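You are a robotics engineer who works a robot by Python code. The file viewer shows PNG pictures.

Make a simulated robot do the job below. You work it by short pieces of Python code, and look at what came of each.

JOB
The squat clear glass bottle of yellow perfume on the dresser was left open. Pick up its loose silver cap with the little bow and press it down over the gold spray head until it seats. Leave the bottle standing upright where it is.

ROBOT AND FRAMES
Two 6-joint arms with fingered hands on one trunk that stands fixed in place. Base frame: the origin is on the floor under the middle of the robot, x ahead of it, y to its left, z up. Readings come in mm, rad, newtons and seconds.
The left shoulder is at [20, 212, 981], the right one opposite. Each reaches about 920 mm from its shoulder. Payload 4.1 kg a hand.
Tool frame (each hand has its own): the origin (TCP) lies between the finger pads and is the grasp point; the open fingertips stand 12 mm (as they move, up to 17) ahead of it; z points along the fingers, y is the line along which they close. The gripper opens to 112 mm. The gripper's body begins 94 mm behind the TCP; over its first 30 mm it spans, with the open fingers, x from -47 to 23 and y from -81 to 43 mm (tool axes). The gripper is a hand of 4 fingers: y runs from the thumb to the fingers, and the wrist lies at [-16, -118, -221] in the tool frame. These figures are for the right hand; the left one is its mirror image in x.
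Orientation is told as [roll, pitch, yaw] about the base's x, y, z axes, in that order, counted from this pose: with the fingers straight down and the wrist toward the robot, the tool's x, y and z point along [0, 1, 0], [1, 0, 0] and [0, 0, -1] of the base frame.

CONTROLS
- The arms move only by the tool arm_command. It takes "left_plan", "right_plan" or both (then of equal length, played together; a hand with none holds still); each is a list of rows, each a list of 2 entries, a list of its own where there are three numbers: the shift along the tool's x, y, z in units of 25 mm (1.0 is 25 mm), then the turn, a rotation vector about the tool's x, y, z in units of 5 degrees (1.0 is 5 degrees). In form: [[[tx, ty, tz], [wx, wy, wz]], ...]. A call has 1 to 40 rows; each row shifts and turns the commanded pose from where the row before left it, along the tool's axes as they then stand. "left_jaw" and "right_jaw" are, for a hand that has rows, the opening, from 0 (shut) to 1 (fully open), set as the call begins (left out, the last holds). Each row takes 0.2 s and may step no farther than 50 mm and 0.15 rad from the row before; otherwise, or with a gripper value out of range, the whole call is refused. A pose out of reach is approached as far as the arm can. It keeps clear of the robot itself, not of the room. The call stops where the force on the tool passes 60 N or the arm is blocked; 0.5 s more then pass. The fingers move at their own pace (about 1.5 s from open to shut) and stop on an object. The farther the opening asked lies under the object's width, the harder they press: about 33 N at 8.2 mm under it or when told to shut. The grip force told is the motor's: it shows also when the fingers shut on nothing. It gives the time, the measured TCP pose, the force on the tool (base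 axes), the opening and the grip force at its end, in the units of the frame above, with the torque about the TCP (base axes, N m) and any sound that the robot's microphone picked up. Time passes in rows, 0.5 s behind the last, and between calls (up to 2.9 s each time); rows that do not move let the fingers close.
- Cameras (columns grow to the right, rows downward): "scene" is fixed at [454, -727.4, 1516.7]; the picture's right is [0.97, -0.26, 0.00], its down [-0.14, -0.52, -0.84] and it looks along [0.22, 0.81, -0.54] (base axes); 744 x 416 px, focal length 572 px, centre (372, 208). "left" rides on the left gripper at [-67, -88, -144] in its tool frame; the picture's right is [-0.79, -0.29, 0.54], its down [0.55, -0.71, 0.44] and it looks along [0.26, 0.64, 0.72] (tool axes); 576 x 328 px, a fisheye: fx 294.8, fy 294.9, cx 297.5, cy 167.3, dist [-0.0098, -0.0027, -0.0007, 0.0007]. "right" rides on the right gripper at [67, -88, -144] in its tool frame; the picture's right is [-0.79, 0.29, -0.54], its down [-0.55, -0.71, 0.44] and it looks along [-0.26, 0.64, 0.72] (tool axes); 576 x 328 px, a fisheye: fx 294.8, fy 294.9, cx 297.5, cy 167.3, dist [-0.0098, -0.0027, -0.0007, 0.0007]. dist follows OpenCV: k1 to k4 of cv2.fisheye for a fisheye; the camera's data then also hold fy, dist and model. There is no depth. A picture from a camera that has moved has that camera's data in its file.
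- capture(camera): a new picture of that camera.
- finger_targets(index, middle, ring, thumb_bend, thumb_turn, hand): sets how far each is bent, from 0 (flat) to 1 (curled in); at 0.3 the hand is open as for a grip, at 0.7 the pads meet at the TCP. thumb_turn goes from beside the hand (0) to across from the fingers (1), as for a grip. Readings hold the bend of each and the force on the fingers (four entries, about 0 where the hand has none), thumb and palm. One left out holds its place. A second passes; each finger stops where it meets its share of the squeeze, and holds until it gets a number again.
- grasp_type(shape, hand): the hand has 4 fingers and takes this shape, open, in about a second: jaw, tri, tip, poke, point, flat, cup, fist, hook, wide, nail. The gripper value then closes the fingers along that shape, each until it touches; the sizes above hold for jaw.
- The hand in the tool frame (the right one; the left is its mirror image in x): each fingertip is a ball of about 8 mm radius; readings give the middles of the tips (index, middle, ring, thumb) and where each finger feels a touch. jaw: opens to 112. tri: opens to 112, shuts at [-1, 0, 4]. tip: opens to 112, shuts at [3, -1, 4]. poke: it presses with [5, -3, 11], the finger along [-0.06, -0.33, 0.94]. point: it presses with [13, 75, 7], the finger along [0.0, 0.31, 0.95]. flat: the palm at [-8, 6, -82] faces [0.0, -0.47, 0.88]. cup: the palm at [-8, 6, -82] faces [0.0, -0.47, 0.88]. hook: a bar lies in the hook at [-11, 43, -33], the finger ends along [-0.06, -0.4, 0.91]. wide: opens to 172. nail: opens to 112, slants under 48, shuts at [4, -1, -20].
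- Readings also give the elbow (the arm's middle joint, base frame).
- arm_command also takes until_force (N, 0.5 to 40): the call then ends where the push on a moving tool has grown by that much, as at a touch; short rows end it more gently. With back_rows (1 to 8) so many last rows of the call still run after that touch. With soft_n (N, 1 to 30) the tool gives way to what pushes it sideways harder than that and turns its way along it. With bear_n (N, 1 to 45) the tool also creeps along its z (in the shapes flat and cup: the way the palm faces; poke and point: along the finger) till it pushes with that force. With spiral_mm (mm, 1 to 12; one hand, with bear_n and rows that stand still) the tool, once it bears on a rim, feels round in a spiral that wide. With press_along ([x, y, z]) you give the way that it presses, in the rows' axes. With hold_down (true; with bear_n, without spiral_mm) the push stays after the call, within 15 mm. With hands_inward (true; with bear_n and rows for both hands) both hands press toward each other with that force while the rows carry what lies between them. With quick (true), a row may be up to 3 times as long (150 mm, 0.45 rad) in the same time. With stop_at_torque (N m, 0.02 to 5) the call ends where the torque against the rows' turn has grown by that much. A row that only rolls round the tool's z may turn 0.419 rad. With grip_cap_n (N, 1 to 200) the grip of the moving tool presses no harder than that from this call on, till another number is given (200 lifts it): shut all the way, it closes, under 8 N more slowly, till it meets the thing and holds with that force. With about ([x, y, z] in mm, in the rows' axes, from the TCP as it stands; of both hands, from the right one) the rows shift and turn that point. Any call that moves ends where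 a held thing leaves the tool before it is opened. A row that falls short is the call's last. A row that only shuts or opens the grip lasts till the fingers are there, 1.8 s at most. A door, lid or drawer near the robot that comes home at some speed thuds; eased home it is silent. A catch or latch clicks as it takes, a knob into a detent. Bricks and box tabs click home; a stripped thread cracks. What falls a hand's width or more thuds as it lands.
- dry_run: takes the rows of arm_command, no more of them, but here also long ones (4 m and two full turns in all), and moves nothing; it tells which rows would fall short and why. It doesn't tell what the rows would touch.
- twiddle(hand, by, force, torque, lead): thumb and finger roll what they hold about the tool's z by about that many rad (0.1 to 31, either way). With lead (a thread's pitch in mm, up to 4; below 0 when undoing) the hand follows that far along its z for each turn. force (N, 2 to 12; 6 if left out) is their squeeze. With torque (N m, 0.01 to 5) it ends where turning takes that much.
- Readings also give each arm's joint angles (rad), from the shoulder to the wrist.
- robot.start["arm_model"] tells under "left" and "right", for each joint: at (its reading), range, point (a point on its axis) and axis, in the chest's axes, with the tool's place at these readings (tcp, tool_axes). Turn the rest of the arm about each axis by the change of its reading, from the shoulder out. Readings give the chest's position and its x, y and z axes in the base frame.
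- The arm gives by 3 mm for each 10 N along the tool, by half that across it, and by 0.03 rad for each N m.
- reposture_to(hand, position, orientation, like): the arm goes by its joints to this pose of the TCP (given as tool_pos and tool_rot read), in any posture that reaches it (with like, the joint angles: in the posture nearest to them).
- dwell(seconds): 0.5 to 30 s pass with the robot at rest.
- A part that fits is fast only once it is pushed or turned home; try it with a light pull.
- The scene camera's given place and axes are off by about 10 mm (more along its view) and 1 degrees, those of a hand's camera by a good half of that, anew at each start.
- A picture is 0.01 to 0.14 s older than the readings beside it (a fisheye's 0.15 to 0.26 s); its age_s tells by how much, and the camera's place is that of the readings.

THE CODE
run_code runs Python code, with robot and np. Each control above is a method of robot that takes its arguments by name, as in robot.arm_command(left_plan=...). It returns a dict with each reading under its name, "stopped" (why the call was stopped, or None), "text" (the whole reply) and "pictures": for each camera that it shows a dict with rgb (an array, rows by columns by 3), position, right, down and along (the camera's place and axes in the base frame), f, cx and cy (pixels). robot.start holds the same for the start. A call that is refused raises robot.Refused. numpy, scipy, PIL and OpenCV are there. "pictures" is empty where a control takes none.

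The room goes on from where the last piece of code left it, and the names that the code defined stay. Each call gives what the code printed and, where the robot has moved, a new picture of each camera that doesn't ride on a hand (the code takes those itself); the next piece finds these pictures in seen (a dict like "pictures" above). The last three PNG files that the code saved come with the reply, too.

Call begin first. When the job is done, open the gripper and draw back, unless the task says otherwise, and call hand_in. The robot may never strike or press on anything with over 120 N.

Request:
begin()

```text
The code runs in /workdir/runs/start0.
time_s: 0.0
left_tool_pos: [446.5, 126.9, 1193.1]
left_tool_rot: [0.001, 0.0, -0.217]
left_contact_force: [0.0, 0.1, -1.2]
left_moment: [0.01, -0.01, -0.02]
left_gripper_width: 111.7
left_grip_force: 0.0
left_shape: jaw
left_bend: [0.3, 0.3, 0.3, 0.3, 0.97]
left_finger forces: [0.1, 0.0, 0.0, 0.0, 0.0, 0.0]
left_fingertips: [[-12.6, 63.0, 4.4], [11.0, 64.1, 4.5], [34.2, 64.0, -0.3], [0.3, -64.2, 2.1]]
left_joint angles: [-0.684, 0.103, 0.0, 1.621, -0.59, 1.075, 0.55]
left_elbow: [77.1, 290.8, 1343.6]
right_tool_pos: [395.9, -242.4, 1224.2]
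right_tool_rot: [0.0, 0.0, -0.216]
right_contact_force: [0.3, -0.1, 0.4]
right_moment: [-0.01, 0.02, -0.02]
right_gripper_width: 111.8
right_grip_force: 0.0
right_shape: jaw
right_bend: [0.3, 0.3, 0.3, 0.3, 0.97]
right_finger forces: [0.0, 0.0, 0.0, 0.0, 0.0, 0.0]
right_fingertips: [[12.5, 63.0, 3.9], [-11.0, 64.2, 4.4], [-34.5, 64.5, 0.3], [-0.2, -63.9, 1.2]]
right_joint angles: [-0.653, -0.084, 0.0, 1.688, -0.766, 1.318, 0.867]
right_elbow: [25.0, -337.0, 1332.9]
chest position: [0.0, 0.9, 980.4]
chest axes: [[1.0, 0.0, 0.0], [0.0, 1.0, 0.0], [0.0, 0.0, 1.0]]
at 0 s; pictures: scene
```

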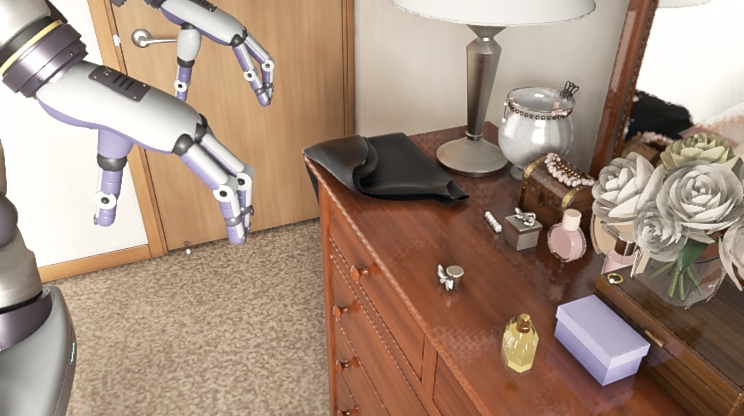

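```python
from PIL import Image
import cv2, json
print(robot.start.keys())
print(robot.start['arm_model'])
def save(p,name,scale=2,crop=None):
    im=p['rgb']
    if crop: im=im[crop[1]:crop[3],crop[0]:crop[2]]
    im=cv2.resize(im,None,fx=scale,fy=scale,interpolation=cv2.INTER_CUBIC)
    Image.fromarray(im).save(name)
s=robot.capture(camera='scene'); print(s.keys())
S0=s['pictures']['scene']
print({k:v for k,v in S0.items() if k!='rgb'})
save(S0,'s.png',5,(400,230,600,400))
for c in ['left','right']:
    r=robot.capture(camera=c); p=r['pictures'][c]
    print({k:v for k,v in p.items() if k!='rgb'})
    save(p,c+'.png',2)
```

```text
dict_keys(['stopped', 'text', 'time_s', 'left_tool_pos', 'left_tool_rot', 'left_contact_force', 'left_moment', 'left_gripper_width', 'left_grip_force', 'left_shape', 'left_bend', 'left_finger forces', 'left_fingertips', 'left_joint angles', 'left_elbow', 'right_tool_pos', 'right_tool_rot', 'right_contact_force', 'right_moment', 'right_gripper_width', 'right_grip_force', 'right_shape', 'right_bend', 'right_finger forces', 'right_fingertips', 'right_joint angles', 'right_elbow', 'chest position', 'chest axes', 'pictures', 'arm_model'])
{'left': {'at': [-0.68487, 0.10385, 0.0, 1.62071, -0.59044, 1.07442, 0.5503], 'range': [[-2.25147, 2.25147], [-1.46608, 2.05949], [0.0, 0.0], [0.03491, 2.56563], [-2.86234, 2.86234], [-2.00713, 2.00713], [-3.00197, 3.00197]], 'point': [[20.0, 156.6, -151.4], [20.0, 211.9, 0.0], [29.0, 243.1, 106.8], [77.9, 293.2, 360.4], [150.9, 244.7, 401.7], [334.1, 169.0, 434.9], [375.2, 159.9, 379.0]], 'axis': [[0.0, 0.3429, 0.9394], [0.6326, 0.7275, -0.2656], [0.0, 0.0, 0.0], [0.6326, 0.7275, -0.2656], [-0.7654, 0.6397, -0.0706], [0.5915, 0.7424, 0.3147], [-0.5876, 0.1296, 0.7987]], 'slides': [False, False, False, False, False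, False, False], 'tcp': [445.9, 127.4, 213.5], 'tool_axes': [[0.2155, 0.9765, 0.0], [0.9765, -0.2155, -0.0001], [-0.0001, 0.0001, -1.0]]}, 'right': {'at': [-0.65328, -0.0836, 0.0, 1.68773, -0.76585, 1.31825, 0.86813], 'range': [[-2.25147, 2.25147], [-1.46608, 2.05949], [0.0, 0.0], [0.03491, 2.56563], [-2.86234, 2.86234], [-2.00713, 2.00713], [-3.00197, 3.00197]], 'point': [[20.0, -156.6, -151.4], [20.0, -211.9, 0.0], [12.6, -255.4, 102.6], [24.1, -337.2, 352.4], [96.3, -296.7, 402.6], [276.4, -233.2, 465.1], [317.6, -242.3, 409.2]], 'axis': [[0.0, 0.3429, -0.9394], [-0.6078, 0.7459, 0.2723], [0.0, 0.0, 0.0], [-0.6078, 0.7459, 0.2723], [0.7936, 0.5821, 0.177], [-0.4565, 0.762, -0.4593], [0.5878, -0.1292, -0.7986]], 'slides': [False, False, False, False, False, False, False], 'tcp': [395.4, -242.5, 243.8], 'tool_axes': [[0.2147, 0.9767, 0.0], [0.9767, -0.2147, 0.0], [0.0, 0.0, -1.0]]}}
dict_keys(['stopped', 'text', 'taken', 'pictures'])
{'position': array([ 454. , -727.4, 1516.7]), 'right': array([ 0.966 , -0.2585,  0.    ]), 'down': array([-0.1389, -0.5192, -0.8433]), 'along': array([ 0.218 ,  0.8146, -0.5374]), 'f': 571.5, 'cx': 372.0, 'cy': 208.0, 'age_s': 0.118}
{'position': array([ 346.5,   81.5, 1338.8]), 'right': array([-0.4509, -0.7118, -0.5385]), 'down': array([-0.5743,  0.6932, -0.4354]), 'along': array([ 0.6833,  0.1129, -0.7214]), 'f': 294.8, 'cx': 297.5, 'cy': 167.3, 'fy': 294.9, 'dist': array([-0.0098, -0.0027, -0.0007,  0.0007]), 'model': 'fisheye', 'age_s': 0.168}
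{'position': array([ 323.6, -157.5, 1367.9]), 'right': array([ 0.1105, -0.8352,  0.5388]), 'down': array([-0.8124, -0.3882, -0.4352]), 'along': array([ 0.5726, -0.3897, -0.7213]), 'f': 294.8, 'cx': 297.5, 'cy': 167.3, 'fy': 294.9, 'dist': array([-0.0098, -0.0027, -0.0007,  0.0007]), 'model': 'fisheye', 'age_s': 0.239}
at 0 s; pictures: s.png, left.png, right.png
```

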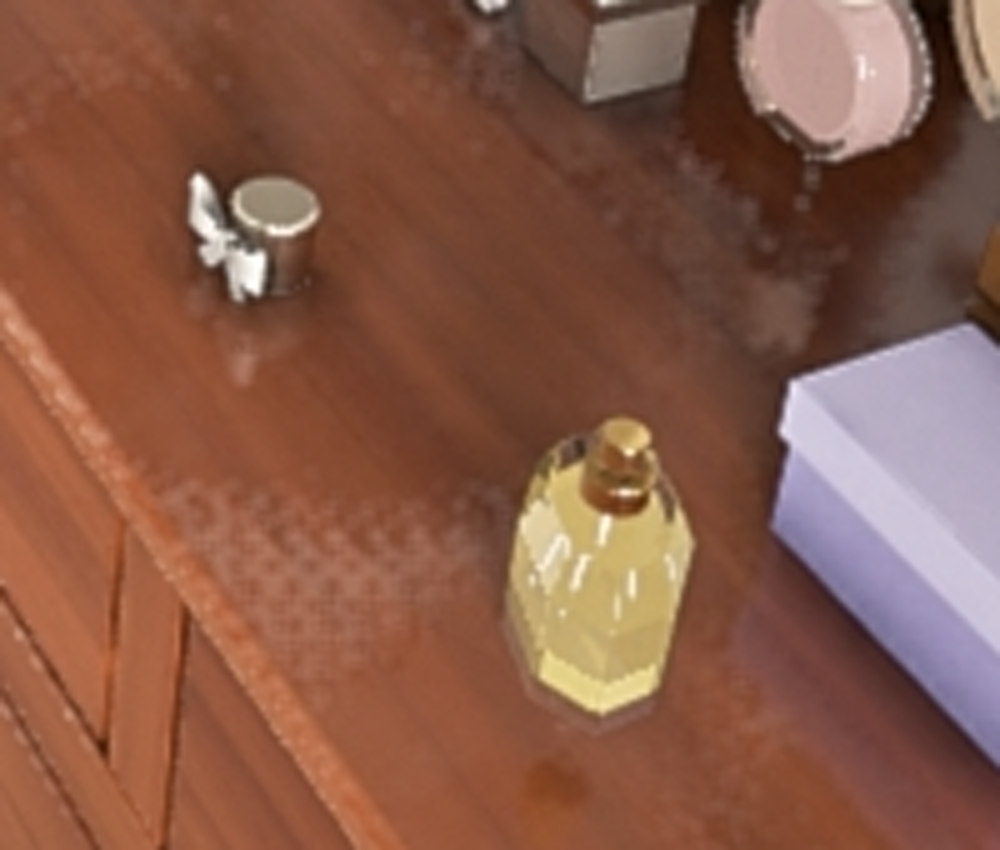

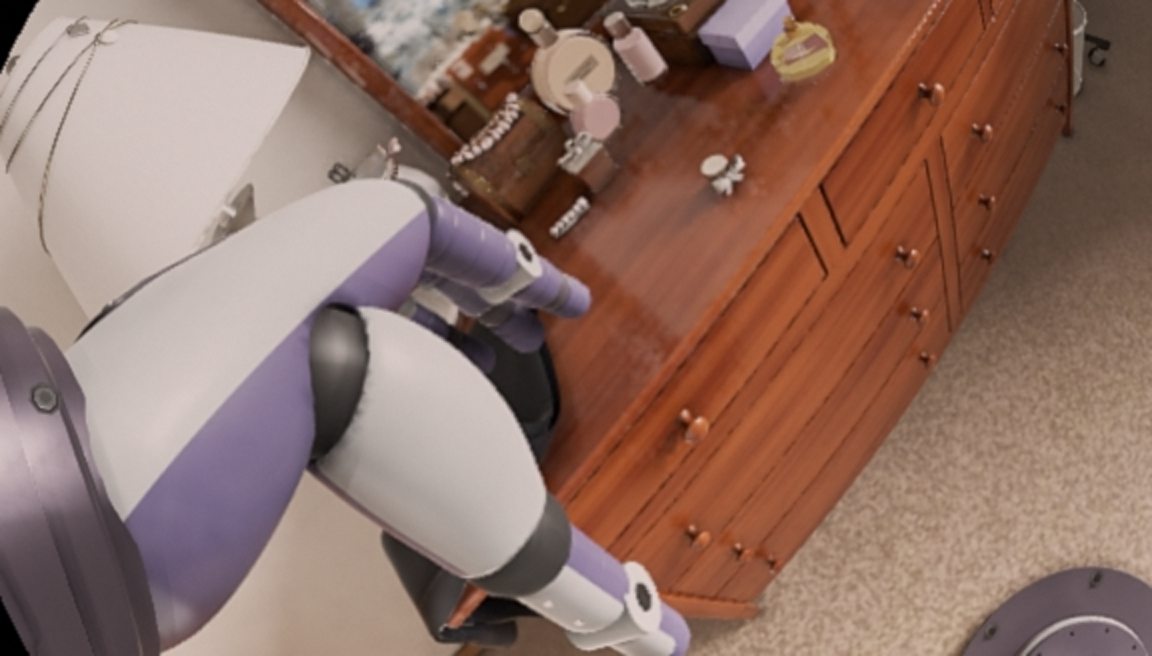

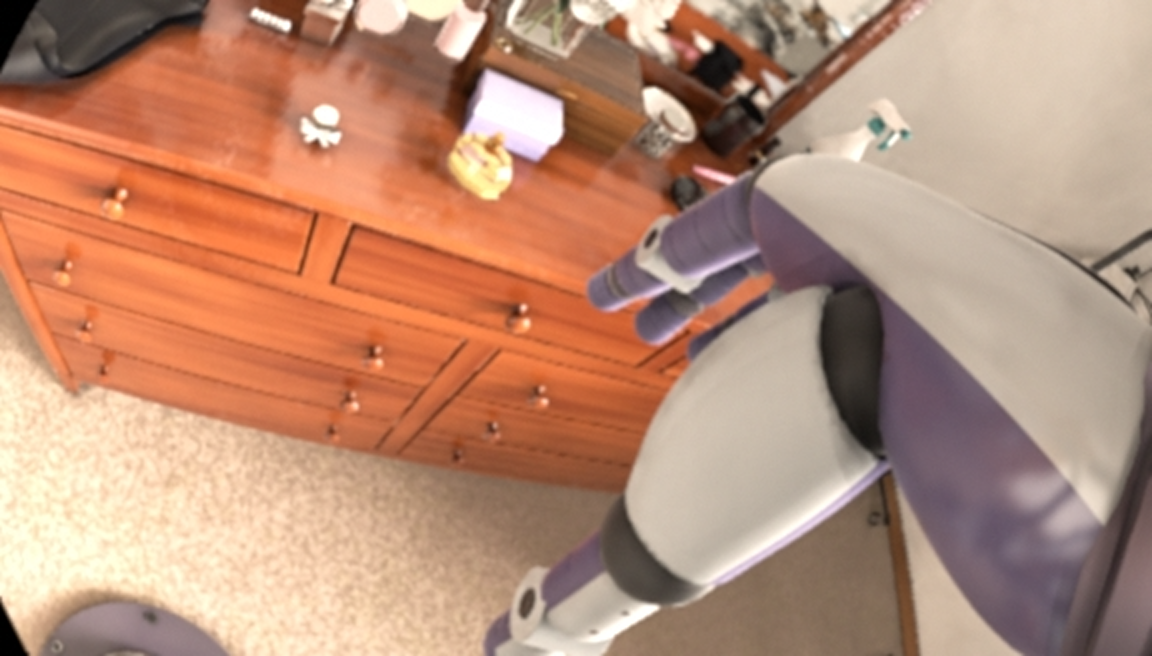

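```python
from scipy.spatial.transform import Rotation as Rot
np.set_printoptions(precision=3,suppress=True)
def ray(p,u,v):
    if p.get('model')=='fisheye':
        x=(u-p['cx'])/p['f']; y=(v-p['cy'])/p['fy']; td=np.hypot(x,y); th=td; k=p['dist']
        for i in range(20):
            th=td/(1+k[0]*th**2+k[1]*th**4+k[2]*th**6+k[3]*th**8)
        s=np.sin(th)/max(td,1e-9); d=np.array([x*s,y*s,np.cos(th)])
    else:
        d=np.array([(u-p['cx'])/p['f'],(v-p['cy'])/p['f'],1.]); d/=np.linalg.norm(d)
    w=d[0]*np.array(p['right'])+d[1]*np.array(p['down'])+d[2]*np.array(p['along'])
    return np.array(p['position'],float),w/np.linalg.norm(w)
def proj(p,X):
    d=np.array(X,float)-p['position']; x,y,z=d@p['right'],d@p['down'],d@p['along']
    if p.get('model')=='fisheye':
        r=np.hypot(x,y); th=np.arctan2(r,z); k=p['dist']; td=th*(1+k[0]*th**2+k[1]*th**4+k[2]*th**6+k[3]*th**8)
        return np.array([p['cx']+p['f']*td*x/r,p['cy']+p['fy']*td*y/r])
    return np.array([p['cx']+p['f']*x/z,p['cy']+p['f']*y/z])
def tri(obs):
    A=np.zeros((3,3));b=np.zeros(3);rs=[]
    for p,u,v in obs:
        o,d=ray(p,u,v); M=np.eye(3)-np.outer(d,d); A+=M;b+=M@o; rs.append((o,d,M))
    X=np.linalg.solve(A,b)
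    return X,[round(float(np.linalg.norm(M@(X-o))),1) for o,d,M in rs]
def onz(p,u,v,z):
    o,d=ray(p,u,v); return o+d*(z-o[2])/d[2]
L0=robot.capture(camera='left')['pictures']['left']; R0=robot.capture(camera='right')['pictures']['right']
print(tri([(S0,455,271.2),(L0,356.5,82.5),(R0,163,58)]))
print(tri([(S0,525,317.2),(L0,395,10),(R0,248.5,69)]))
save(L0,'left.png',6,(320,0,450,110));save(R0,'right.png',6,(130,20,300,110))
```

```text
(array([775.861, -54.21 , 935.569]), [7.3, 5.8, 6.6])
(array([ 802.711, -227.062,  986.207]), [7.8, 6.0, 7.9])
at 0 s; pictures: left.png, right.png
```

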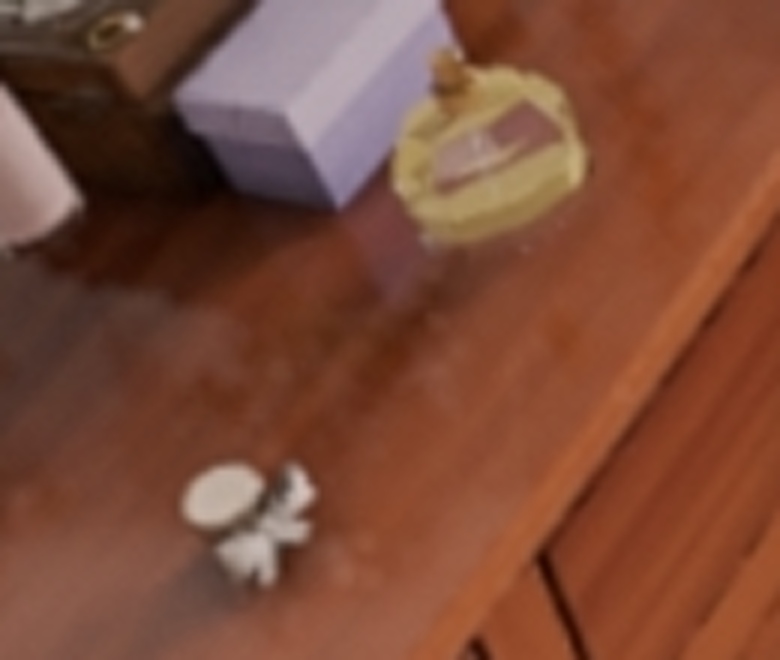

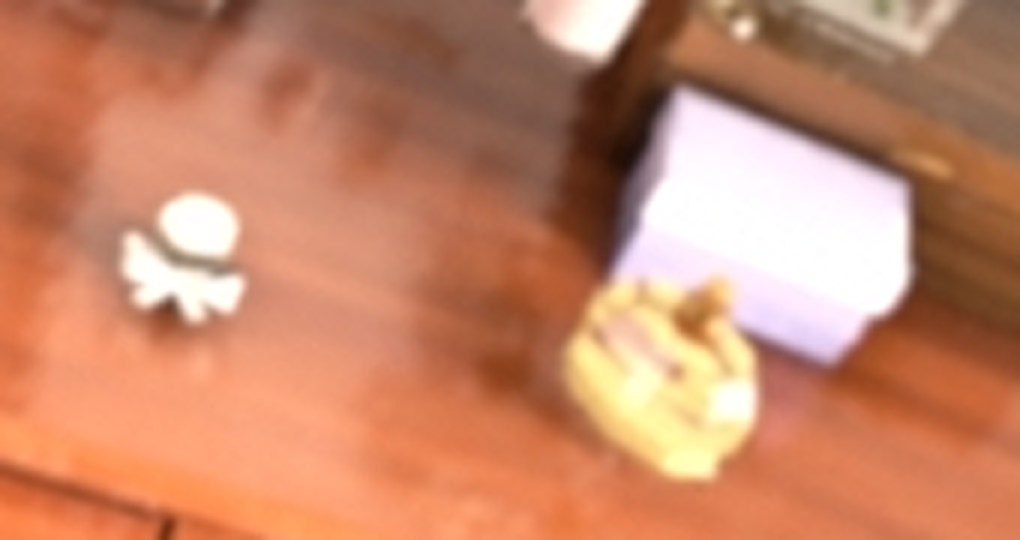

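```python
R0m=np.array([[0,1,0],[1,0,0],[0,0,-1.]]).T
def rpy2R(r): return Rot.from_euler('xyz',r).as_matrix()@R0m
def R2rpy(R): return Rot.from_matrix(R@R0m.T).as_euler('xyz')
def Rd(r,p,y): return rpy2R(np.radians([r,p,y]))
ST=dict(robot.start)
def upd(r):
    for k,v in r.items():
        if k not in('pictures',): ST[k]=v
    return r
def pose(h): return np.array(ST[h+'_tool_pos'],float),rpy2R(ST[h+'_tool_rot'])
def rows_between(p0,Ra,p1,Rb,step=25,astep=0.1,n=None):
    rv=Rot.from_matrix(Ra.T@Rb).as_rotvec(); d=np.array(p1,float)-p0
    if n is None: n=max(1,int(np.ceil(max(np.linalg.norm(d)/step,np.linalg.norm(rv)/astep))))
    rows=[];R=Ra.copy()
    for i in range(n):
        rows.append([(R.T@d/n/25).tolist(),(np.degrees(rv/n)/5).tolist()])
        R=R@Rot.from_rotvec(rv/n).as_matrix()
    return rows
def show(h):
    print(h,'pos',ST[h+'_tool_pos'],'rot',np.degrees(ST[h+'_tool_rot']).round(1),'F',ST[h+'_contact_force'],'M',ST[h+'_moment'],'w',ST[h+'_gripper_width'],'g',ST[h+'_grip_force'],'ff',ST[h+'_finger forces'],'stop',ST['stopped'])
def go(h,p,R=None,step=25,astep=0.1,jaw=None,**kw):
    p0,Ra=pose(h)
    if R is None: R=Ra
    rows=rows_between(p0,Ra,p,R,step,astep)
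    a={h+'_plan':rows}; 
    if jaw is not None: a[h+'_jaw']=jaw
    r=upd(robot.arm_command(**a,**kw)); show(h); return r
def dry(h,wps):
    p0,Ra=pose(h); rows=[]
    for p,R in wps:
        rows+=rows_between(p0,Ra,p,R,60,0.25); p0,Ra=np.array(p,float),R
    r=robot.dry_run(**{h+'_plan':rows}); print(r['text'])
for y in [0,45,70,90,110]:
    print(y); dry('right',[((740,-100,1060),Rd(0,0,y)),((776,-54,925),Rd(0,0,y)),((776,-54,1030),Rd(0,0,y)),((803,-227,1030),Rd(0,0,y)),((803,-227,970),Rd(0,0,y))])
```

```text
0
right hand would fall short: row 7, 8, 9, 10, 11, 12, 13, 14, 15, 16 (row 7: the arm is stretched; short by 20.0 mm and 0.0 rad; no clear posture reaches the last pose from here; it does with the tool turned by [0.367, -0.367, 0.0] rad about the base axes)
right fingertips at the last pose, as now bent (base frame): [[866.0, -216.0, 966.0], [867.0, -239.0, 966.0], [867.0, -262.0, 970.0], [739.0, -228.0, 968.0]]
45
right hand would fall short: row 6, 7, 8, 9, 10, 11, 12, 13, 14, 15, 16 (row 6: the arm is stretched; short by 11.0 mm and 0.017 rad; no clear posture reaches the last pose from here)
right fingertips at the last pose, as now bent (base frame): [[838.0, -174.0, 966.0], [855.0, -190.0, 966.0], [872.0, -206.0, 970.0], [757.0, -272.0, 968.0]]
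70
right hand would fall short: row 6, 7, 8, 9, 10, 11, 12, 13, 14, 15, 16 (row 6: the arm is stretched; short by 48.0 mm and 0.175 rad; no clear posture reaches the last pose from here)
right fingertips at the last pose, as now bent (base frame): [[813.0, -164.0, 966.0], [835.0, -171.0, 966.0], [856.0, -179.0, 970.0], [781.0, -287.0, 968.0]]
90
right hand would fall short: row 6, 7, 8, 9, 10, 11, 12, 13, 14, 15, 16, 17 (row 6: the arm is stretched; short by 31.0 mm and 0.122 rad; no clear posture reaches the last pose from here)
right fingertips at the last pose, as now bent (base frame): [[791.0, -164.0, 966.0], [814.0, -163.0, 966.0], [837.0, -163.0, 970.0], [803.0, -291.0, 968.0]]
110
right hand would fall short: row 6, 7, 8, 9, 10, 11, 12, 13, 14, 15, 16, 17, 18 (row 6: the arm is stretched; short by 22.0 mm and 0.105 rad; no clear posture reaches the last pose from here)
right fingertips at the last pose, as now bent (base frame): [[770.0, -172.0, 967.0], [791.0, -163.0, 967.0], [813.0, -155.0, 971.0], [825.0, -287.0, 969.0]]
at 0 s; pictures: scene
```

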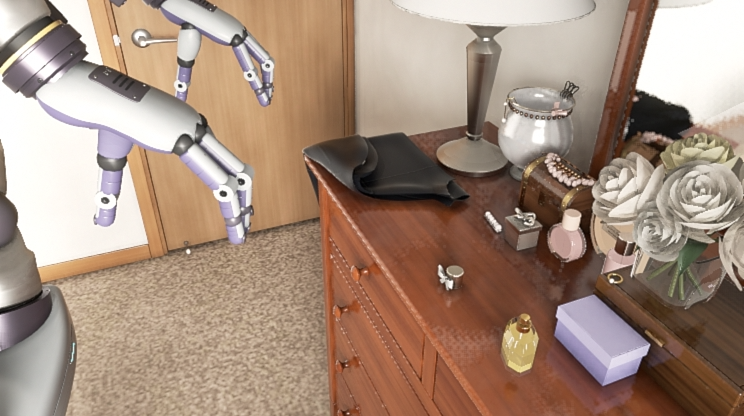

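```python
from scipy.optimize import least_squares
AM=robot.start['arm_model']; CH=np.array(robot.start['chest position'])
def fk(h,q,allp=False):
    m=AM[h]; R=np.eye(3); t=np.zeros(3); pts=[]
    for i in range(7):
        a=np.array(m['axis'][i]); P=np.array(m['point'][i]); pts.append(R@P+t+CH)
        if np.linalg.norm(a)<.5: continue
        Ri=Rot.from_rotvec(a/np.linalg.norm(a)*(q[i]-m['at'][i])).as_matrix()
        t=t+R@(P-Ri@P); R=R@Ri
    p=R@np.array(m['tcp'])+t+CH; Rt=R@np.array(m['tool_axes']).T
    return (p,Rt,pts) if allp else (p,Rt)
IDX=[0,1,3,4,5,6]
def ik(h,p,R,q0=None):
    m=AM[h]; q0=np.array(ST[h+'_joint angles'] if q0 is None else q0,float); rg=np.array(m['range'])
    def f(x):
        q=q0.copy(); q[IDX]=x; pp,RR=fk(h,q)
        return np.r_[pp-p,200*Rot.from_matrix(RR@R.T).as_rotvec()]
    s=least_squares(f,np.clip(q0[IDX],rg[IDX,0]+1e-3,rg[IDX,1]-1e-3),bounds=(rg[IDX,0],rg[IDX,1]),max_nfev=60)
    q=q0.copy(); q[IDX]=s.x
    return q,np.linalg.norm(s.fun)
def Rg(yaw,phi,pit=0):
    # yaw about vertical; phi lean about tool y ; pit lean about tool x (fingers forward along y)
    return Rd(0,0,yaw)@Rot.from_euler('y',-phi,degrees=True).as_matrix()@Rot.from_euler('x',-pit,degrees=True).as_matrix()
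print(Rg(90,45), Rg(0,0,20))
for name,P in [('cap',(776,-54,925)),('bot',(803,-227,1000))]:
  for pit in [0,15,30]:
    print(name,'pit',pit)
    for yaw in [0,20,40,60,75,90,105]:
        out=[]
        for phi in [0,15,30,40,50,60]:
            q,e=ik('right',np.array(P,float),Rg(yaw,phi,pit)); out.append('%d:%s'%(phi,('el%.2f'%q[3]) if e<1 else 'x%d'%e))
        print(' yaw',yaw,out)
```

```text
[[-0.707  0.     0.707]
 [ 0.     1.    -0.   ]
 [-0.707  0.    -0.707]] [[ 0.     0.94   0.342]
 [ 1.     0.     0.   ]
 [ 0.     0.342 -0.94 ]]
cap pit 0
 yaw 0 ['0:x5', '15:x12', '30:x19', '40:x24', '50:x29', '60:x34']
 yaw 20 ['0:x10', '15:x2', '30:el0.72', '40:el0.83', '50:el0.88', '60:el0.90']
 yaw 40 ['0:x24', '15:x3', '30:el1.00', '40:el1.21', '50:el1.31', '60:el1.36']
 yaw 60 ['0:x45', '15:x15', '30:el0.83', '40:el1.30', '50:el1.38', '60:el1.44']
 yaw 75 ['0:x63', '15:x28', '30:x3', '40:el1.08', '50:el1.30', '60:el1.33']
 yaw 90 ['0:x83', '15:x44', '30:x8', '40:el0.91', '50:el1.31', '60:el1.48']
 yaw 105 ['0:x102', '15:x63', '30:x27', '40:x5', '50:el0.96', '60:el1.27']
cap pit 15
 yaw 0 ['0:el1.27', '15:el1.17', '30:el1.06', '40:el0.97', '50:el0.88', '60:el0.76']
 yaw 20 ['0:el1.13', '15:el1.30', '30:el1.33', '40:el1.34', '50:el1.35', '60:el1.35']
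 yaw 40 ['0:el0.75', '15:el1.01', '30:el1.32', '40:el1.37', '50:el1.44', '60:el1.48']
 yaw 60 ['0:x19', '15:el0.68', '30:el1.23', '40:el1.39', '50:el1.39', '60:el1.44']
 yaw 75 ['0:x45', '15:x17', '30:el0.88', '40:el1.23', '50:el1.42', '60:el1.51']
 yaw 90 ['0:x73', '15:x43', '30:x13', '40:el0.73', '50:el1.11', '60:el1.32']
 yaw 105 ['0:x101', '15:x71', '30:x42', '40:x24', '50:x7', '60:el0.77']
cap pit 30
 yaw 0 ['0:el1.48', '15:el1.46', '30:el1.41', '40:el1.37', '50:el1.33', '60:el1.29']
 yaw 20 ['0:x3', '15:x8', '30:el1.45', '40:el1.48', '50:el1.50', '60:el1.51']
 yaw 40 ['0:el1.31', '15:el1.40', '30:el1.40', '40:el1.41', '50:el1.44', '60:x42']
 yaw 60 ['0:el0.40', '15:el1.05', '30:el1.32', '40:el1.43', '50:el1.50', '60:el1.55']
 yaw 75 ['0:x33', '15:x12', '30:el0.83', '40:el1.10', '50:el1.27', '60:el1.38']
 yaw 90 ['0:x68', '15:x46', '30:x25', '40:x11', '50:el0.51', '60:el0.90']
 yaw 105 ['0:x103', '15:x81', '30:x60', '40:x48', '50:x36', '60:x26']
bot pit 0
 yaw 0 ['0:x27', '15:x24', '30:x22', '40:x20', '50:x19', '60:x18']
 yaw 20 ['0:x38', '15:x22', '30:x5', '40:el0.73', '50:el0.97', '60:el1.08']
 yaw 40 ['0:x56', '15:x30', '30:x2', '40:el0.96', '50:el1.26', '60:el1.36']
 yaw 60 ['0:x79', '15:x46', '30:x13', '40:x9', '50:el1.10', '60:x15']
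 yaw 75 ['0:x99', '15:x63', '30:x25', '40:x1', '50:el1.04', '60:el1.38']
 yaw 90 ['0:x118', '15:x79', '30:x43', '40:x19', '50:el0.59', '60:el1.10']
 yaw 105 ['0:x137', '15:x98', '30:x64', '40:x43', '50:x23', '60:x5']
bot pit 15
 yaw 0 ['0:el0.88', '15:el0.98', '30:el1.03', '40:el1.05', '50:el1.05', '60:el1.06']
 yaw 20 ['0:x10', '15:el0.80', '30:el1.19', '40:el1.29', '50:el1.34', '60:el1.38']
 yaw 40 ['0:x26', '15:x4', '30:el0.91', '40:el1.31', '50:x8', '60:x13']
 yaw 60 ['0:x58', '15:x31', '30:x2', '40:el0.97', '50:el1.29', '60:el1.43']
 yaw 75 ['0:x85', '15:x56', '30:x26', '40:x6', '50:el0.90', '60:el1.20']
 yaw 90 ['0:x113', '15:x83', '30:x54', '40:x35', '50:x17', '60:x1']
 yaw 105 ['0:x141', '15:x111', '30:x83', '40:x66', '50:x50', '60:x36']
bot pit 30
 yaw 0 ['0:el1.30', '15:el1.36', '30:el1.38', '40:el1.38', '50:el1.38', '60:el1.38']
 yaw 20 ['0:el1.26', '15:el1.24', '30:x13', '40:x12', '50:x11', '60:x12']
 yaw 40 ['0:x1', '15:el0.99', '30:el1.28', '40:el1.38', '50:el1.43', '60:el1.46']
 yaw 60 ['0:x43', '15:x22', '30:x1', '40:el0.93', '50:el1.16', '60:el1.30']
 yaw 75 ['0:x77', '15:x55', '30:x33', '40:x20', '50:x6', '60:el0.74']
 yaw 90 ['0:x111', '15:x90', '30:x68', '40:x55', '50:x42', '60:x32']
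 yaw 105 ['0:x146', '15:x125', '30:x104', '40:x91', '50:x80', '60:x70']
at 0 s; pictures: none, as the robot has not moved
```

```python
PICS=[]
def snap(cam='right',name=None,scale=2):
    p=robot.capture(camera=cam)['pictures'][cam]
    p=dict(p); 
    if cam!='scene':
        p['tp'],p['tR']=pose(cam)
    p['cam']=cam; PICS.append(p)
    if name: save(p,name,scale)
    print('pic',len(PICS)-1,cam,p['position'],p['along'])
    return p
for p,c in [(L0,'left'),(R0,'right')]:
    p=dict(p); p['tp'],p['tR']=pose(c); p['cam']=c; PICS.append(p)
T=(690,-130,1060); RR=Rg(40,30,10)
dry('right',[(T,RR)])
go('right',T,RR)
snap('right','right.png')
```

```text
every row is in reach
right fingertips at the last pose, as now bent (base frame): [[729.0, -79.0, 1060.0], [742.0, -94.0, 1072.0], [753.0, -108.0, 1087.0], [646.0, -175.0, 1049.0]]
right pos [690.2, -130.3, 1059.3] rot [-30.4  -8.4  45. ] F [0.3, 0.4, 0.3] M [-0.04, -0.02, -0.02] w 111.9 g 0.0 ff [0.1, 0.0, 0.1, 0.0, 0.0, 0.0] stop None
pic 2 right [ 526.8 -107.9 1134.8] [ 0.915  0.085 -0.394]
at 3 s; pictures: scene, right.png
```

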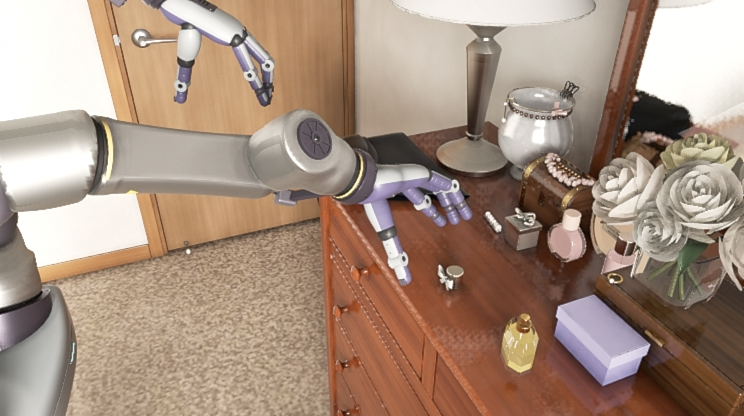

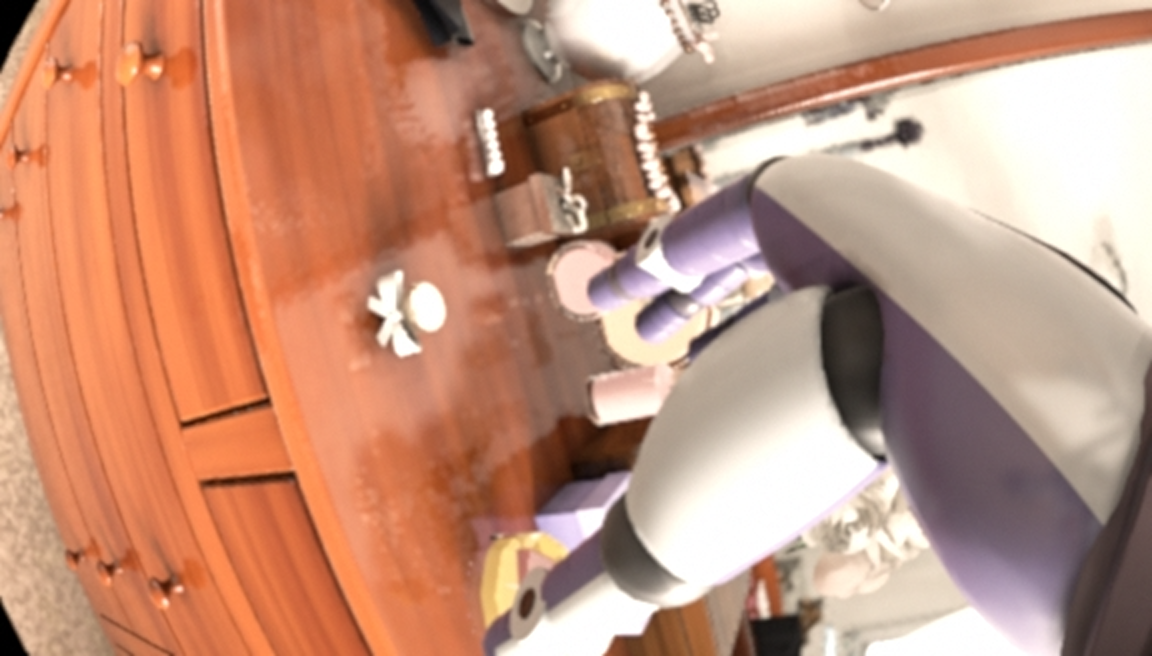

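```python
P2=PICS[2]
print(tri([(PICS[1],163,58),(P2,213,153)]))
for uv in [(110,10),(135,180),(190,320)]: print(onz(P2,*uv,908))
T=(760,-70,1010); RR=Rg(70,45,0)
print(np.array(T)+RR@np.array([67,-88,-144]))
dry('right',[(T,RR)])
go('right',T,RR)
p=snap('right','right.png')
u=proj(p,(776,-54,925)).astype(int); save(p,'c.png',8,(u[0]-50,u[1]-50,u[0]+50,u[1]+50))
```

```text
(array([817.987, -38.467, 897.009]), [0.9, 0.9])
[653.628 101.096 908.   ]
[684.434 -72.736 908.   ]
[ 715.952 -216.882  908.   ]
[ 589.701 -101.664 1064.447]
every row is in reach
right fingertips at the last pose, as now bent (base frame): [[775.0, -8.0, 1000.0], [791.0, -13.0, 1017.0], [803.0, -18.0, 1036.0], [739.0, -130.0, 1010.0]]
right pos [761.5, -68.2, 1010.5] rot [-45.   -0.4  70.2] F [-0.7, 0.2, 0.0] M [-0.06, 0.0, 0.0] w 111.9 g 0.0 ff [0.1, 0.0, 0.0, 0.1, 0.0, 0.0] stop None
pic 3 right [ 591.  -101.2 1064.6] [ 0.87   0.37  -0.325]
at 5 s; pictures: scene, right.png, c.png
```

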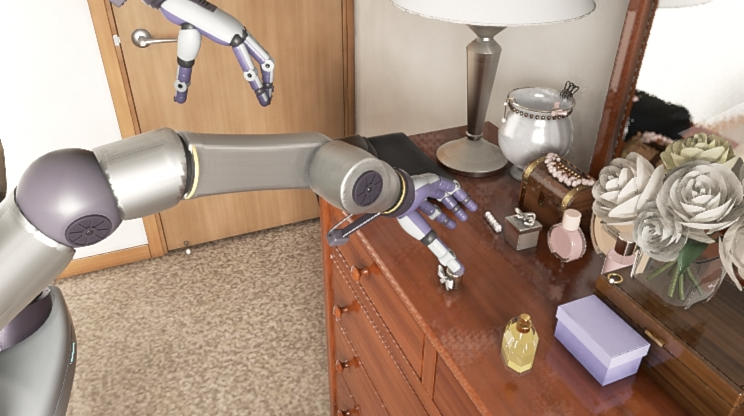

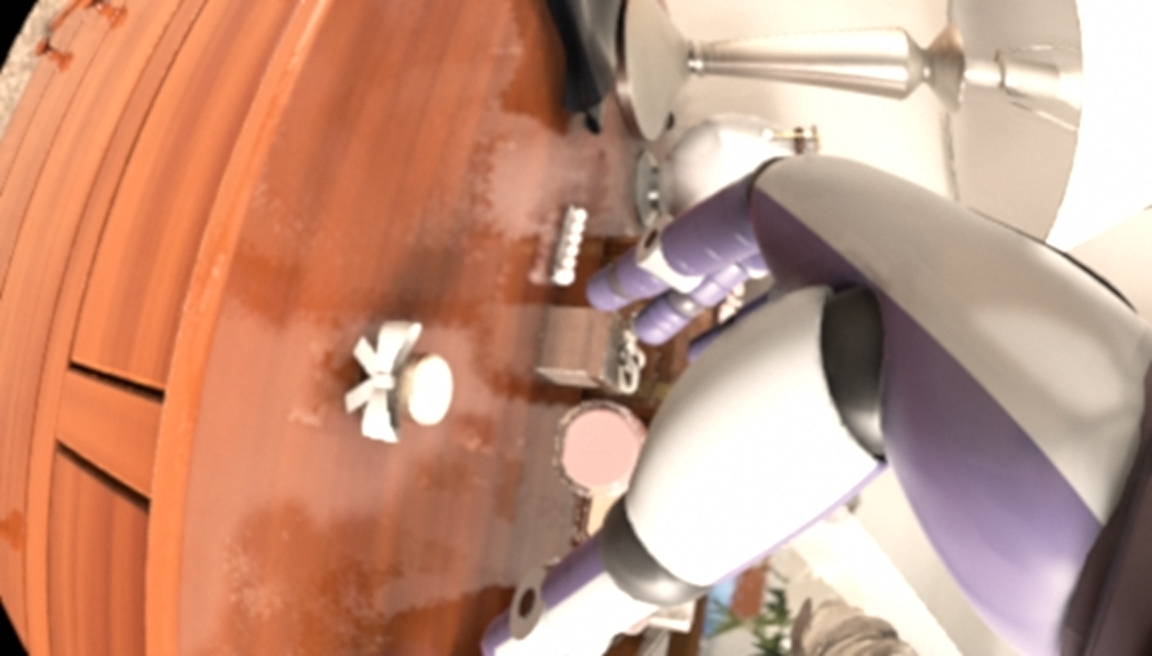

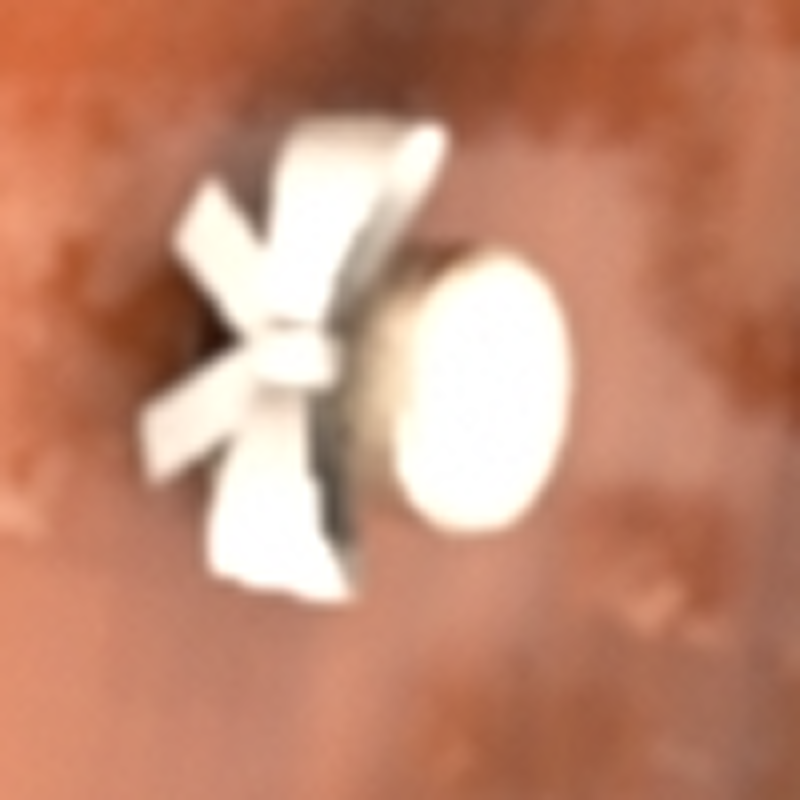

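```python
def crop(p,X,name,h=50,sc=8):
    u=proj(p,X).round().astype(int); x0,y0=max(u[0]-h,0),max(u[1]-h,0)
    save(p,name,sc,(x0,y0,x0+2*h,y0+2*h)); print(name,'origin',x0,y0,'scale',sc); return x0,y0
W=[((790,-150,1070),Rg(20,35,5)),((780,-215,1060),Rg(55,50,0)),((760,-230,1060),Rg(85,55,0))]
dry('right',W)
for i,(T,RR) in enumerate(W):
    go('right',T,RR); p=snap('right','v%d.png'%i)
```

```text
every row is in reach
right fingertips at the last pose, as now bent (base frame): [[759.0, -168.0, 1049.0], [773.0, -168.0, 1068.0], [782.0, -169.0, 1089.0], [753.0, -295.0, 1060.0]]
right pos [787.2, -148.5, 1069.9] rot [-35.2  -4.1  24.1] F [-0.1, 0.4, 0.6] M [-0.04, 0.04, 0.0] w 111.9 g 0.1 ff [0.1, 0.0, 0.1, 0.0, 0.1, 0.0] stop None
pic 4 right [ 645.6  -61.4 1141.8] [ 0.87  -0.298 -0.393]
right pos [779.3, -217.6, 1060.9] rot [-50.4   0.2  54.6] F [-0.2, -0.3, -0.3] M [-0.01, 0.0, -0.01] w 111.9 g 0.0 ff [0.0, 0.0, 0.0, 0.0, 0.0, 0.0] stop None
pic 5 right [ 603.2 -198.6 1100. ] [ 0.958  0.107 -0.264]
right pos [759.1, -228.4, 1059.2] rot [-54.9  -0.2  85.2] F [-0.1, 0.3, -0.5] M [0.0, -0.02, -0.01] w 111.9 g 0.1 ff [0.1, 0.0, 0.0, 0.0, 0.0, 0.0] stop None
pic 6 right [ 597.  -302.6 1086.3] [ 0.789  0.579 -0.203]
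at 11 s; pictures: scene, v0.png, v1.png, v2.png
```

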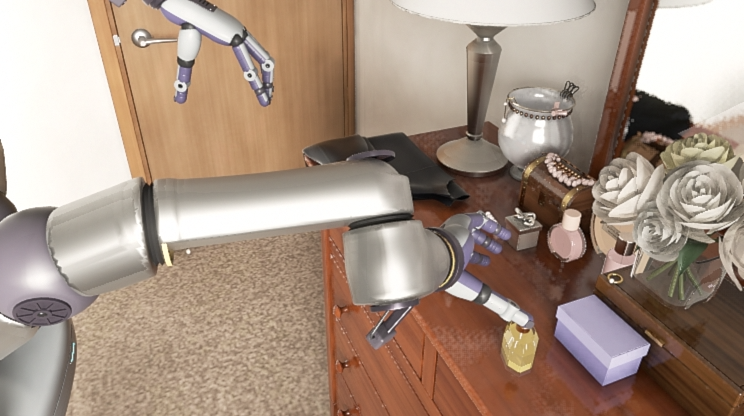

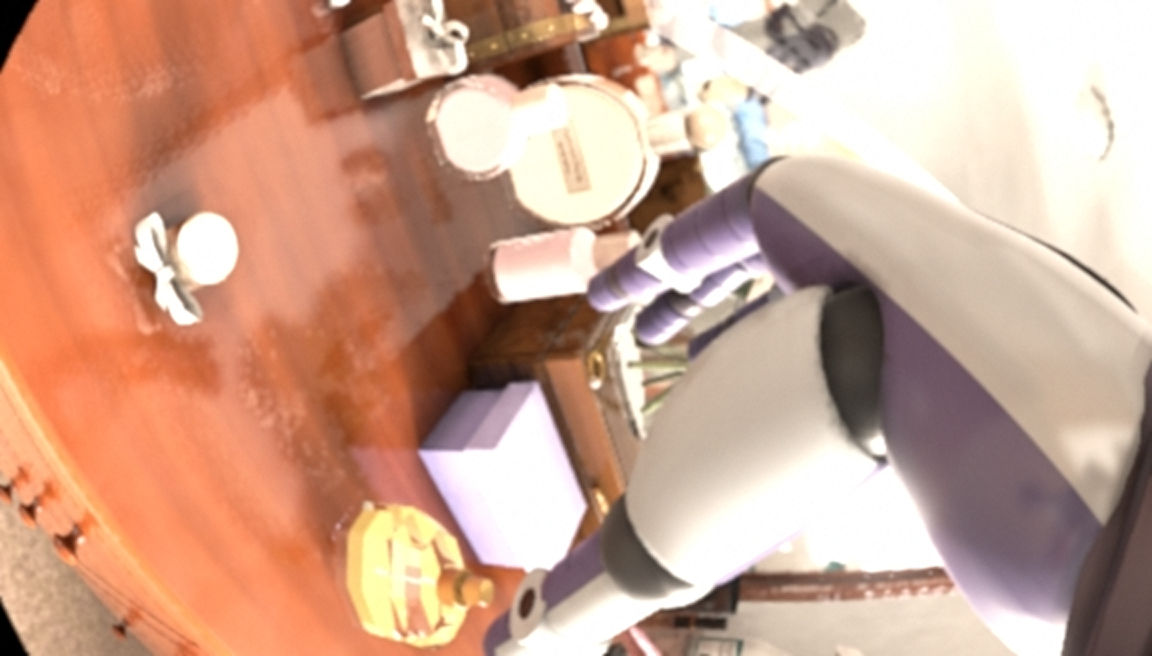

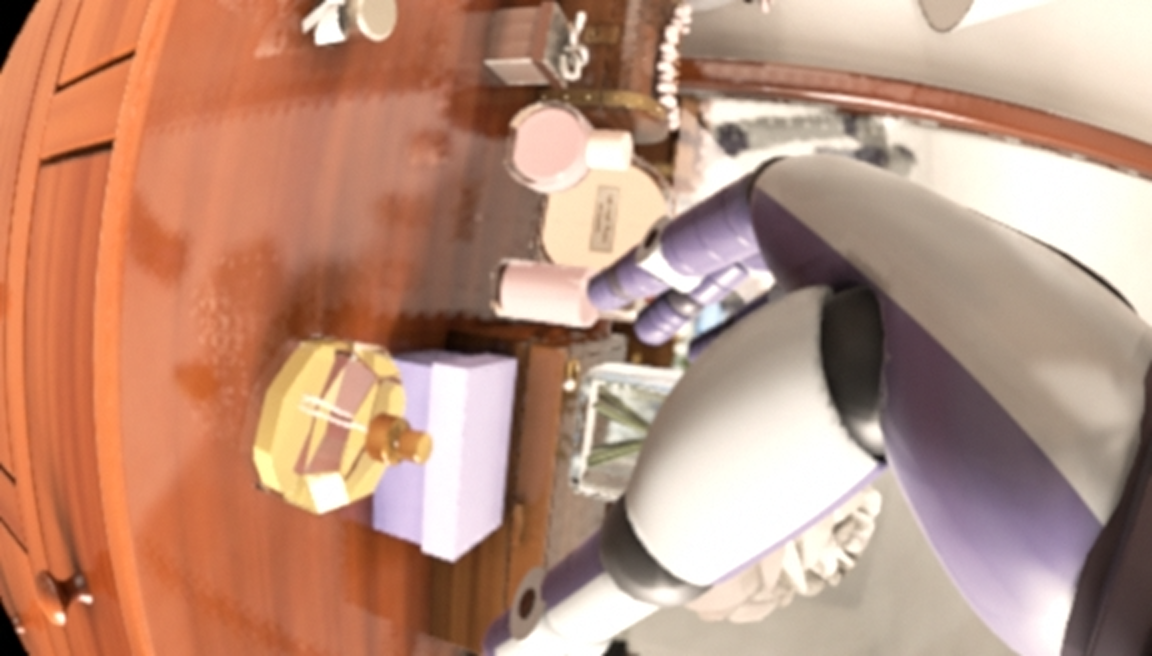

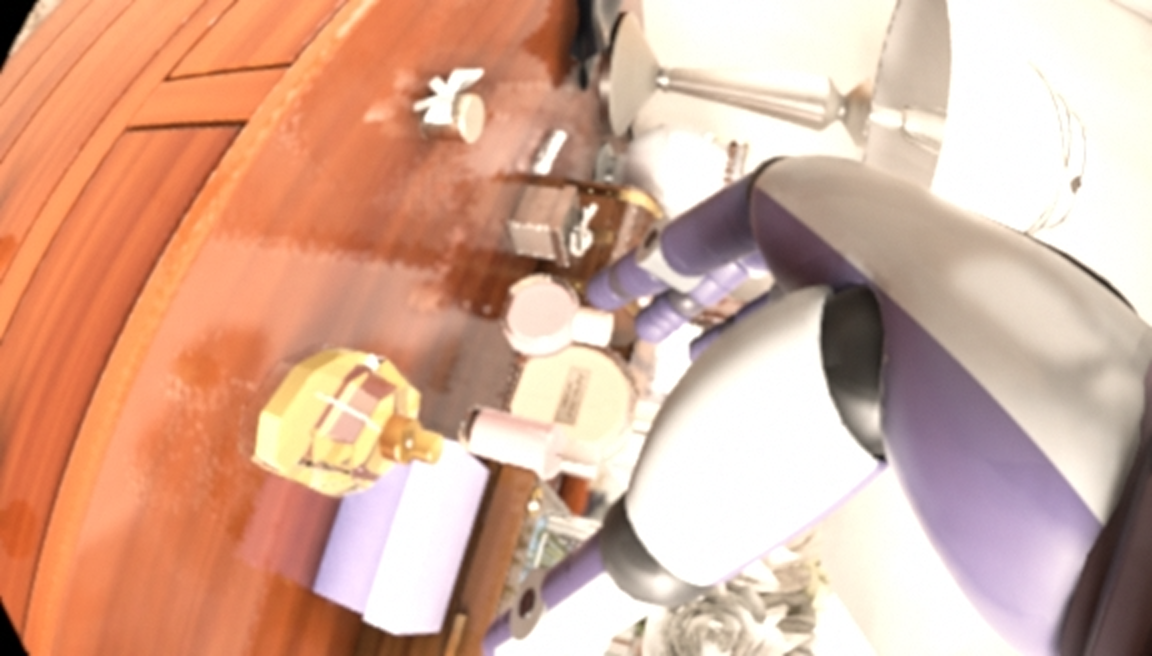

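```python
S0=dict(S0); S0['cam']='scene'
def tile(p,c,h=30,sc=8,marks=(),lab='',gam=1.0):
    x0,y0=int(round(c[0]))-h,int(round(c[1]))-h
    im=cv2.copyMakeBorder(p['rgb'],200,200,200,200,cv2.BORDER_CONSTANT)[y0+200:y0+200+2*h,x0+200:x0+200+2*h]
    if gam!=1: im=(255*(im/255.)**gam).astype(np.uint8)
    im=cv2.resize(im,None,fx=sc,fy=sc,interpolation=cv2.INTER_CUBIC).copy()
    for x in range(x0,x0+2*h):
        if x%10==0:
            X=int((x-x0+.5)*sc); cv2.line(im,(X,0),(X,10),(0,0,255),1); cv2.putText(im,str(x),(X-12,22),0,.4,(0,0,255),1)
    for y in range(y0,y0+2*h):
        if y%10==0:
            Y=int((y-y0+.5)*sc); cv2.line(im,(0,Y),(10,Y),(0,0,255),1); cv2.putText(im,str(y),(12,Y+4),0,.4,(0,0,255),1)
    for m in marks:
        col=m[2] if len(m)>2 else (0,200,0)
        cv2.circle(im,(int(round((m[0]-x0+.5)*sc-.5)),int(round((m[1]-y0+.5)*sc-.5))),1,col,-1)
    cv2.putText(im,'%s o(%d,%d) x%d'%(lab,x0,y0,sc),(5,2*h*sc-6),0,.45,(0,255,0),1)
    return im
def montage(ts,name,cols=3):
    while len(ts)%cols: ts.append(np.zeros_like(ts[0]))
    Image.fromarray(np.vstack([np.hstack(ts[i:i+cols]) for i in range(0,len(ts),cols)])).save(name)
cc={2:(208,153),3:(203,191),4:(95,130),5:(178,15),6:(226,54)}
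montage([tile(PICS[i],c,32,6,lab=str(i),gam=1.6) for i,c in cc.items()]+[tile(S0,(452,275),32,6,lab='S')],'a.png')
cc={4:(232,294),5:(200,220),6:(205,220)}
montage([tile(PICS[i],c,24,10,lab=str(i),gam=1.6) for i,c in cc.items()]+[tile(S0,(524,324),24,10,lab='S')],'b.png',2)
```

```text
at 11 s; pictures: a.png, b.png
```

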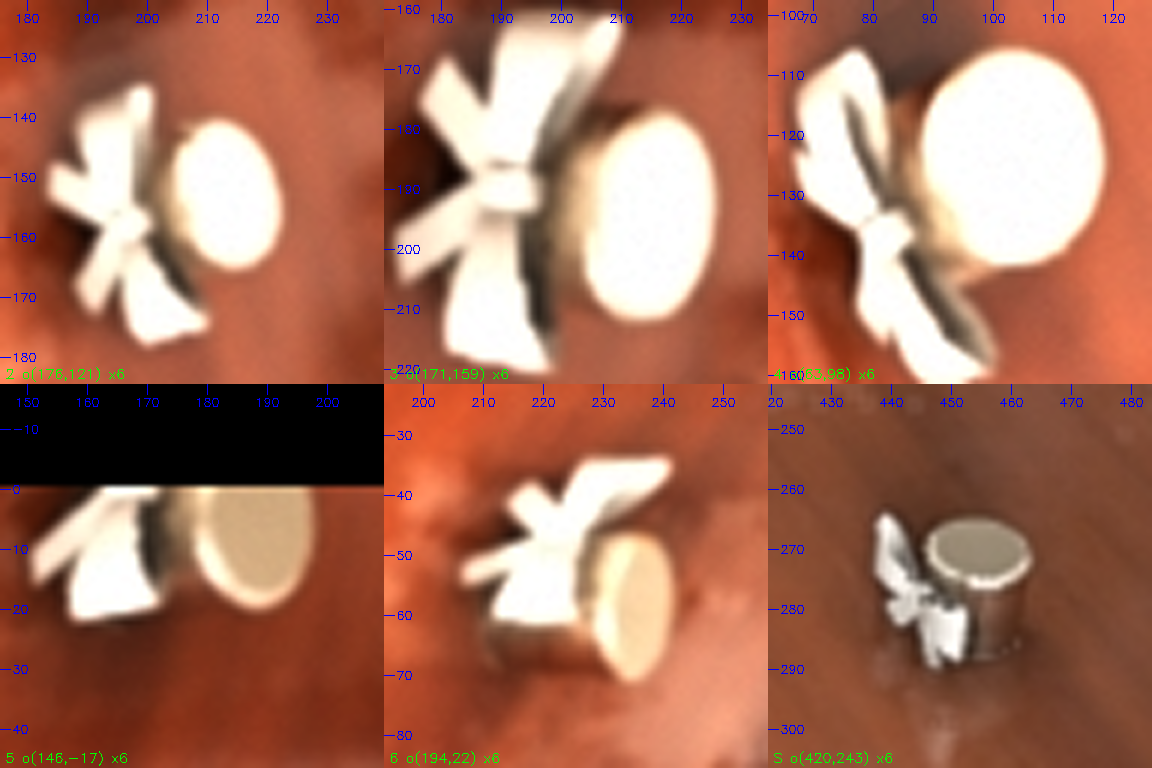

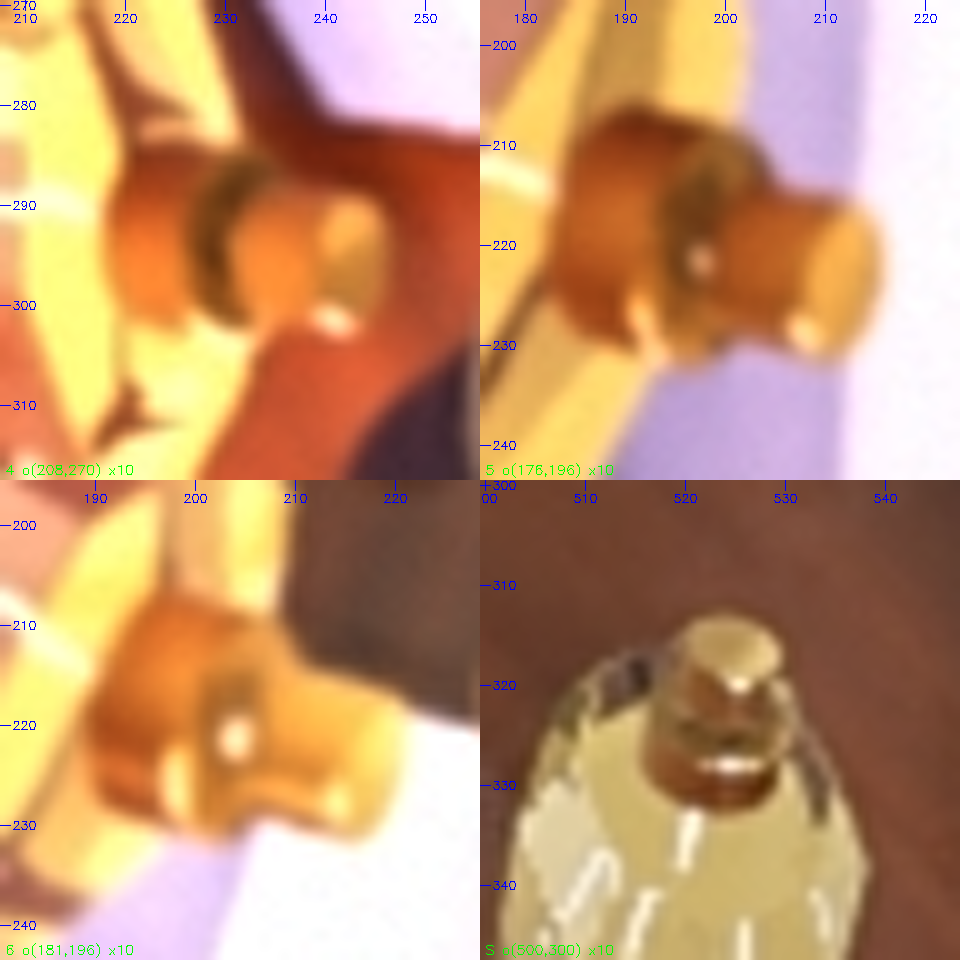

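```python
PS={i:PICS[i] for i in range(len(PICS))}; PS['S']=S0
OBS={'cap':{2:(213.5,152.8),3:(214.8,194.7),4:(103.3,123.7),6:(235.2,58.7),1:(162.8,57.0),'S':(454.5,270.5),0:(356.6,82.2)},
'spray':{4:(242.8,295.7),5:(211.8,223.8),6:(217.7,224.0),'S':(524.7,316.5),0:(394.2,9.5)}}
for k,o in OBS.items():
    print(k,tri([(PS[i],*uv) for i,uv in o.items() if i not in('S',0)]))
# rectified (upright) views for feature matching
def rect(p,look,f=450,W=1000,H=800):
    z=np.array(look,float)-p['position']; z/=np.linalg.norm(z); x=np.cross(z,[0,0,1.]); x/=np.linalg.norm(x); y=np.cross(z,x)
    u,v=np.meshgrid(np.arange(W)-W/2+.5,np.arange(H)-H/2+.5)
    d=u[...,None]*x+v[...,None]*y+f*z
    a,b,c=d@p['right'],d@p['down'],d@p['along']
    if p.get('model')=='fisheye':
        r=np.hypot(a,b); th=np.arctan2(r,c); k=p['dist']; td=th*(1+k[0]*th**2+k[1]*th**4+k[2]*th**6+k[3]*th**8)
        mx=p['cx']+p['f']*td*a/r; my=p['cy']+p['fy']*td*b/r
    else: mx=p['cx']+p['f']*a/c; my=p['cy']+p['f']*b/c
    return cv2.remap(p['rgb'],mx.astype(np.float32),my.astype(np.float32),cv2.INTER_CUBIC),mx,my
for i in [4,5,6]:
    save(PICS[i],'v%d.png'%i,4,(100,0,400,328))
```

```text
cap (array([767.463, -51.883, 939.145]), [0.6, 1.7, 3.1, 7.3, 7.2])
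spray (array([ 795.455, -227.532,  991.789]), [2.5, 1.9, 1.5])
at 11 s; pictures: v4.png, v5.png, v6.png
```

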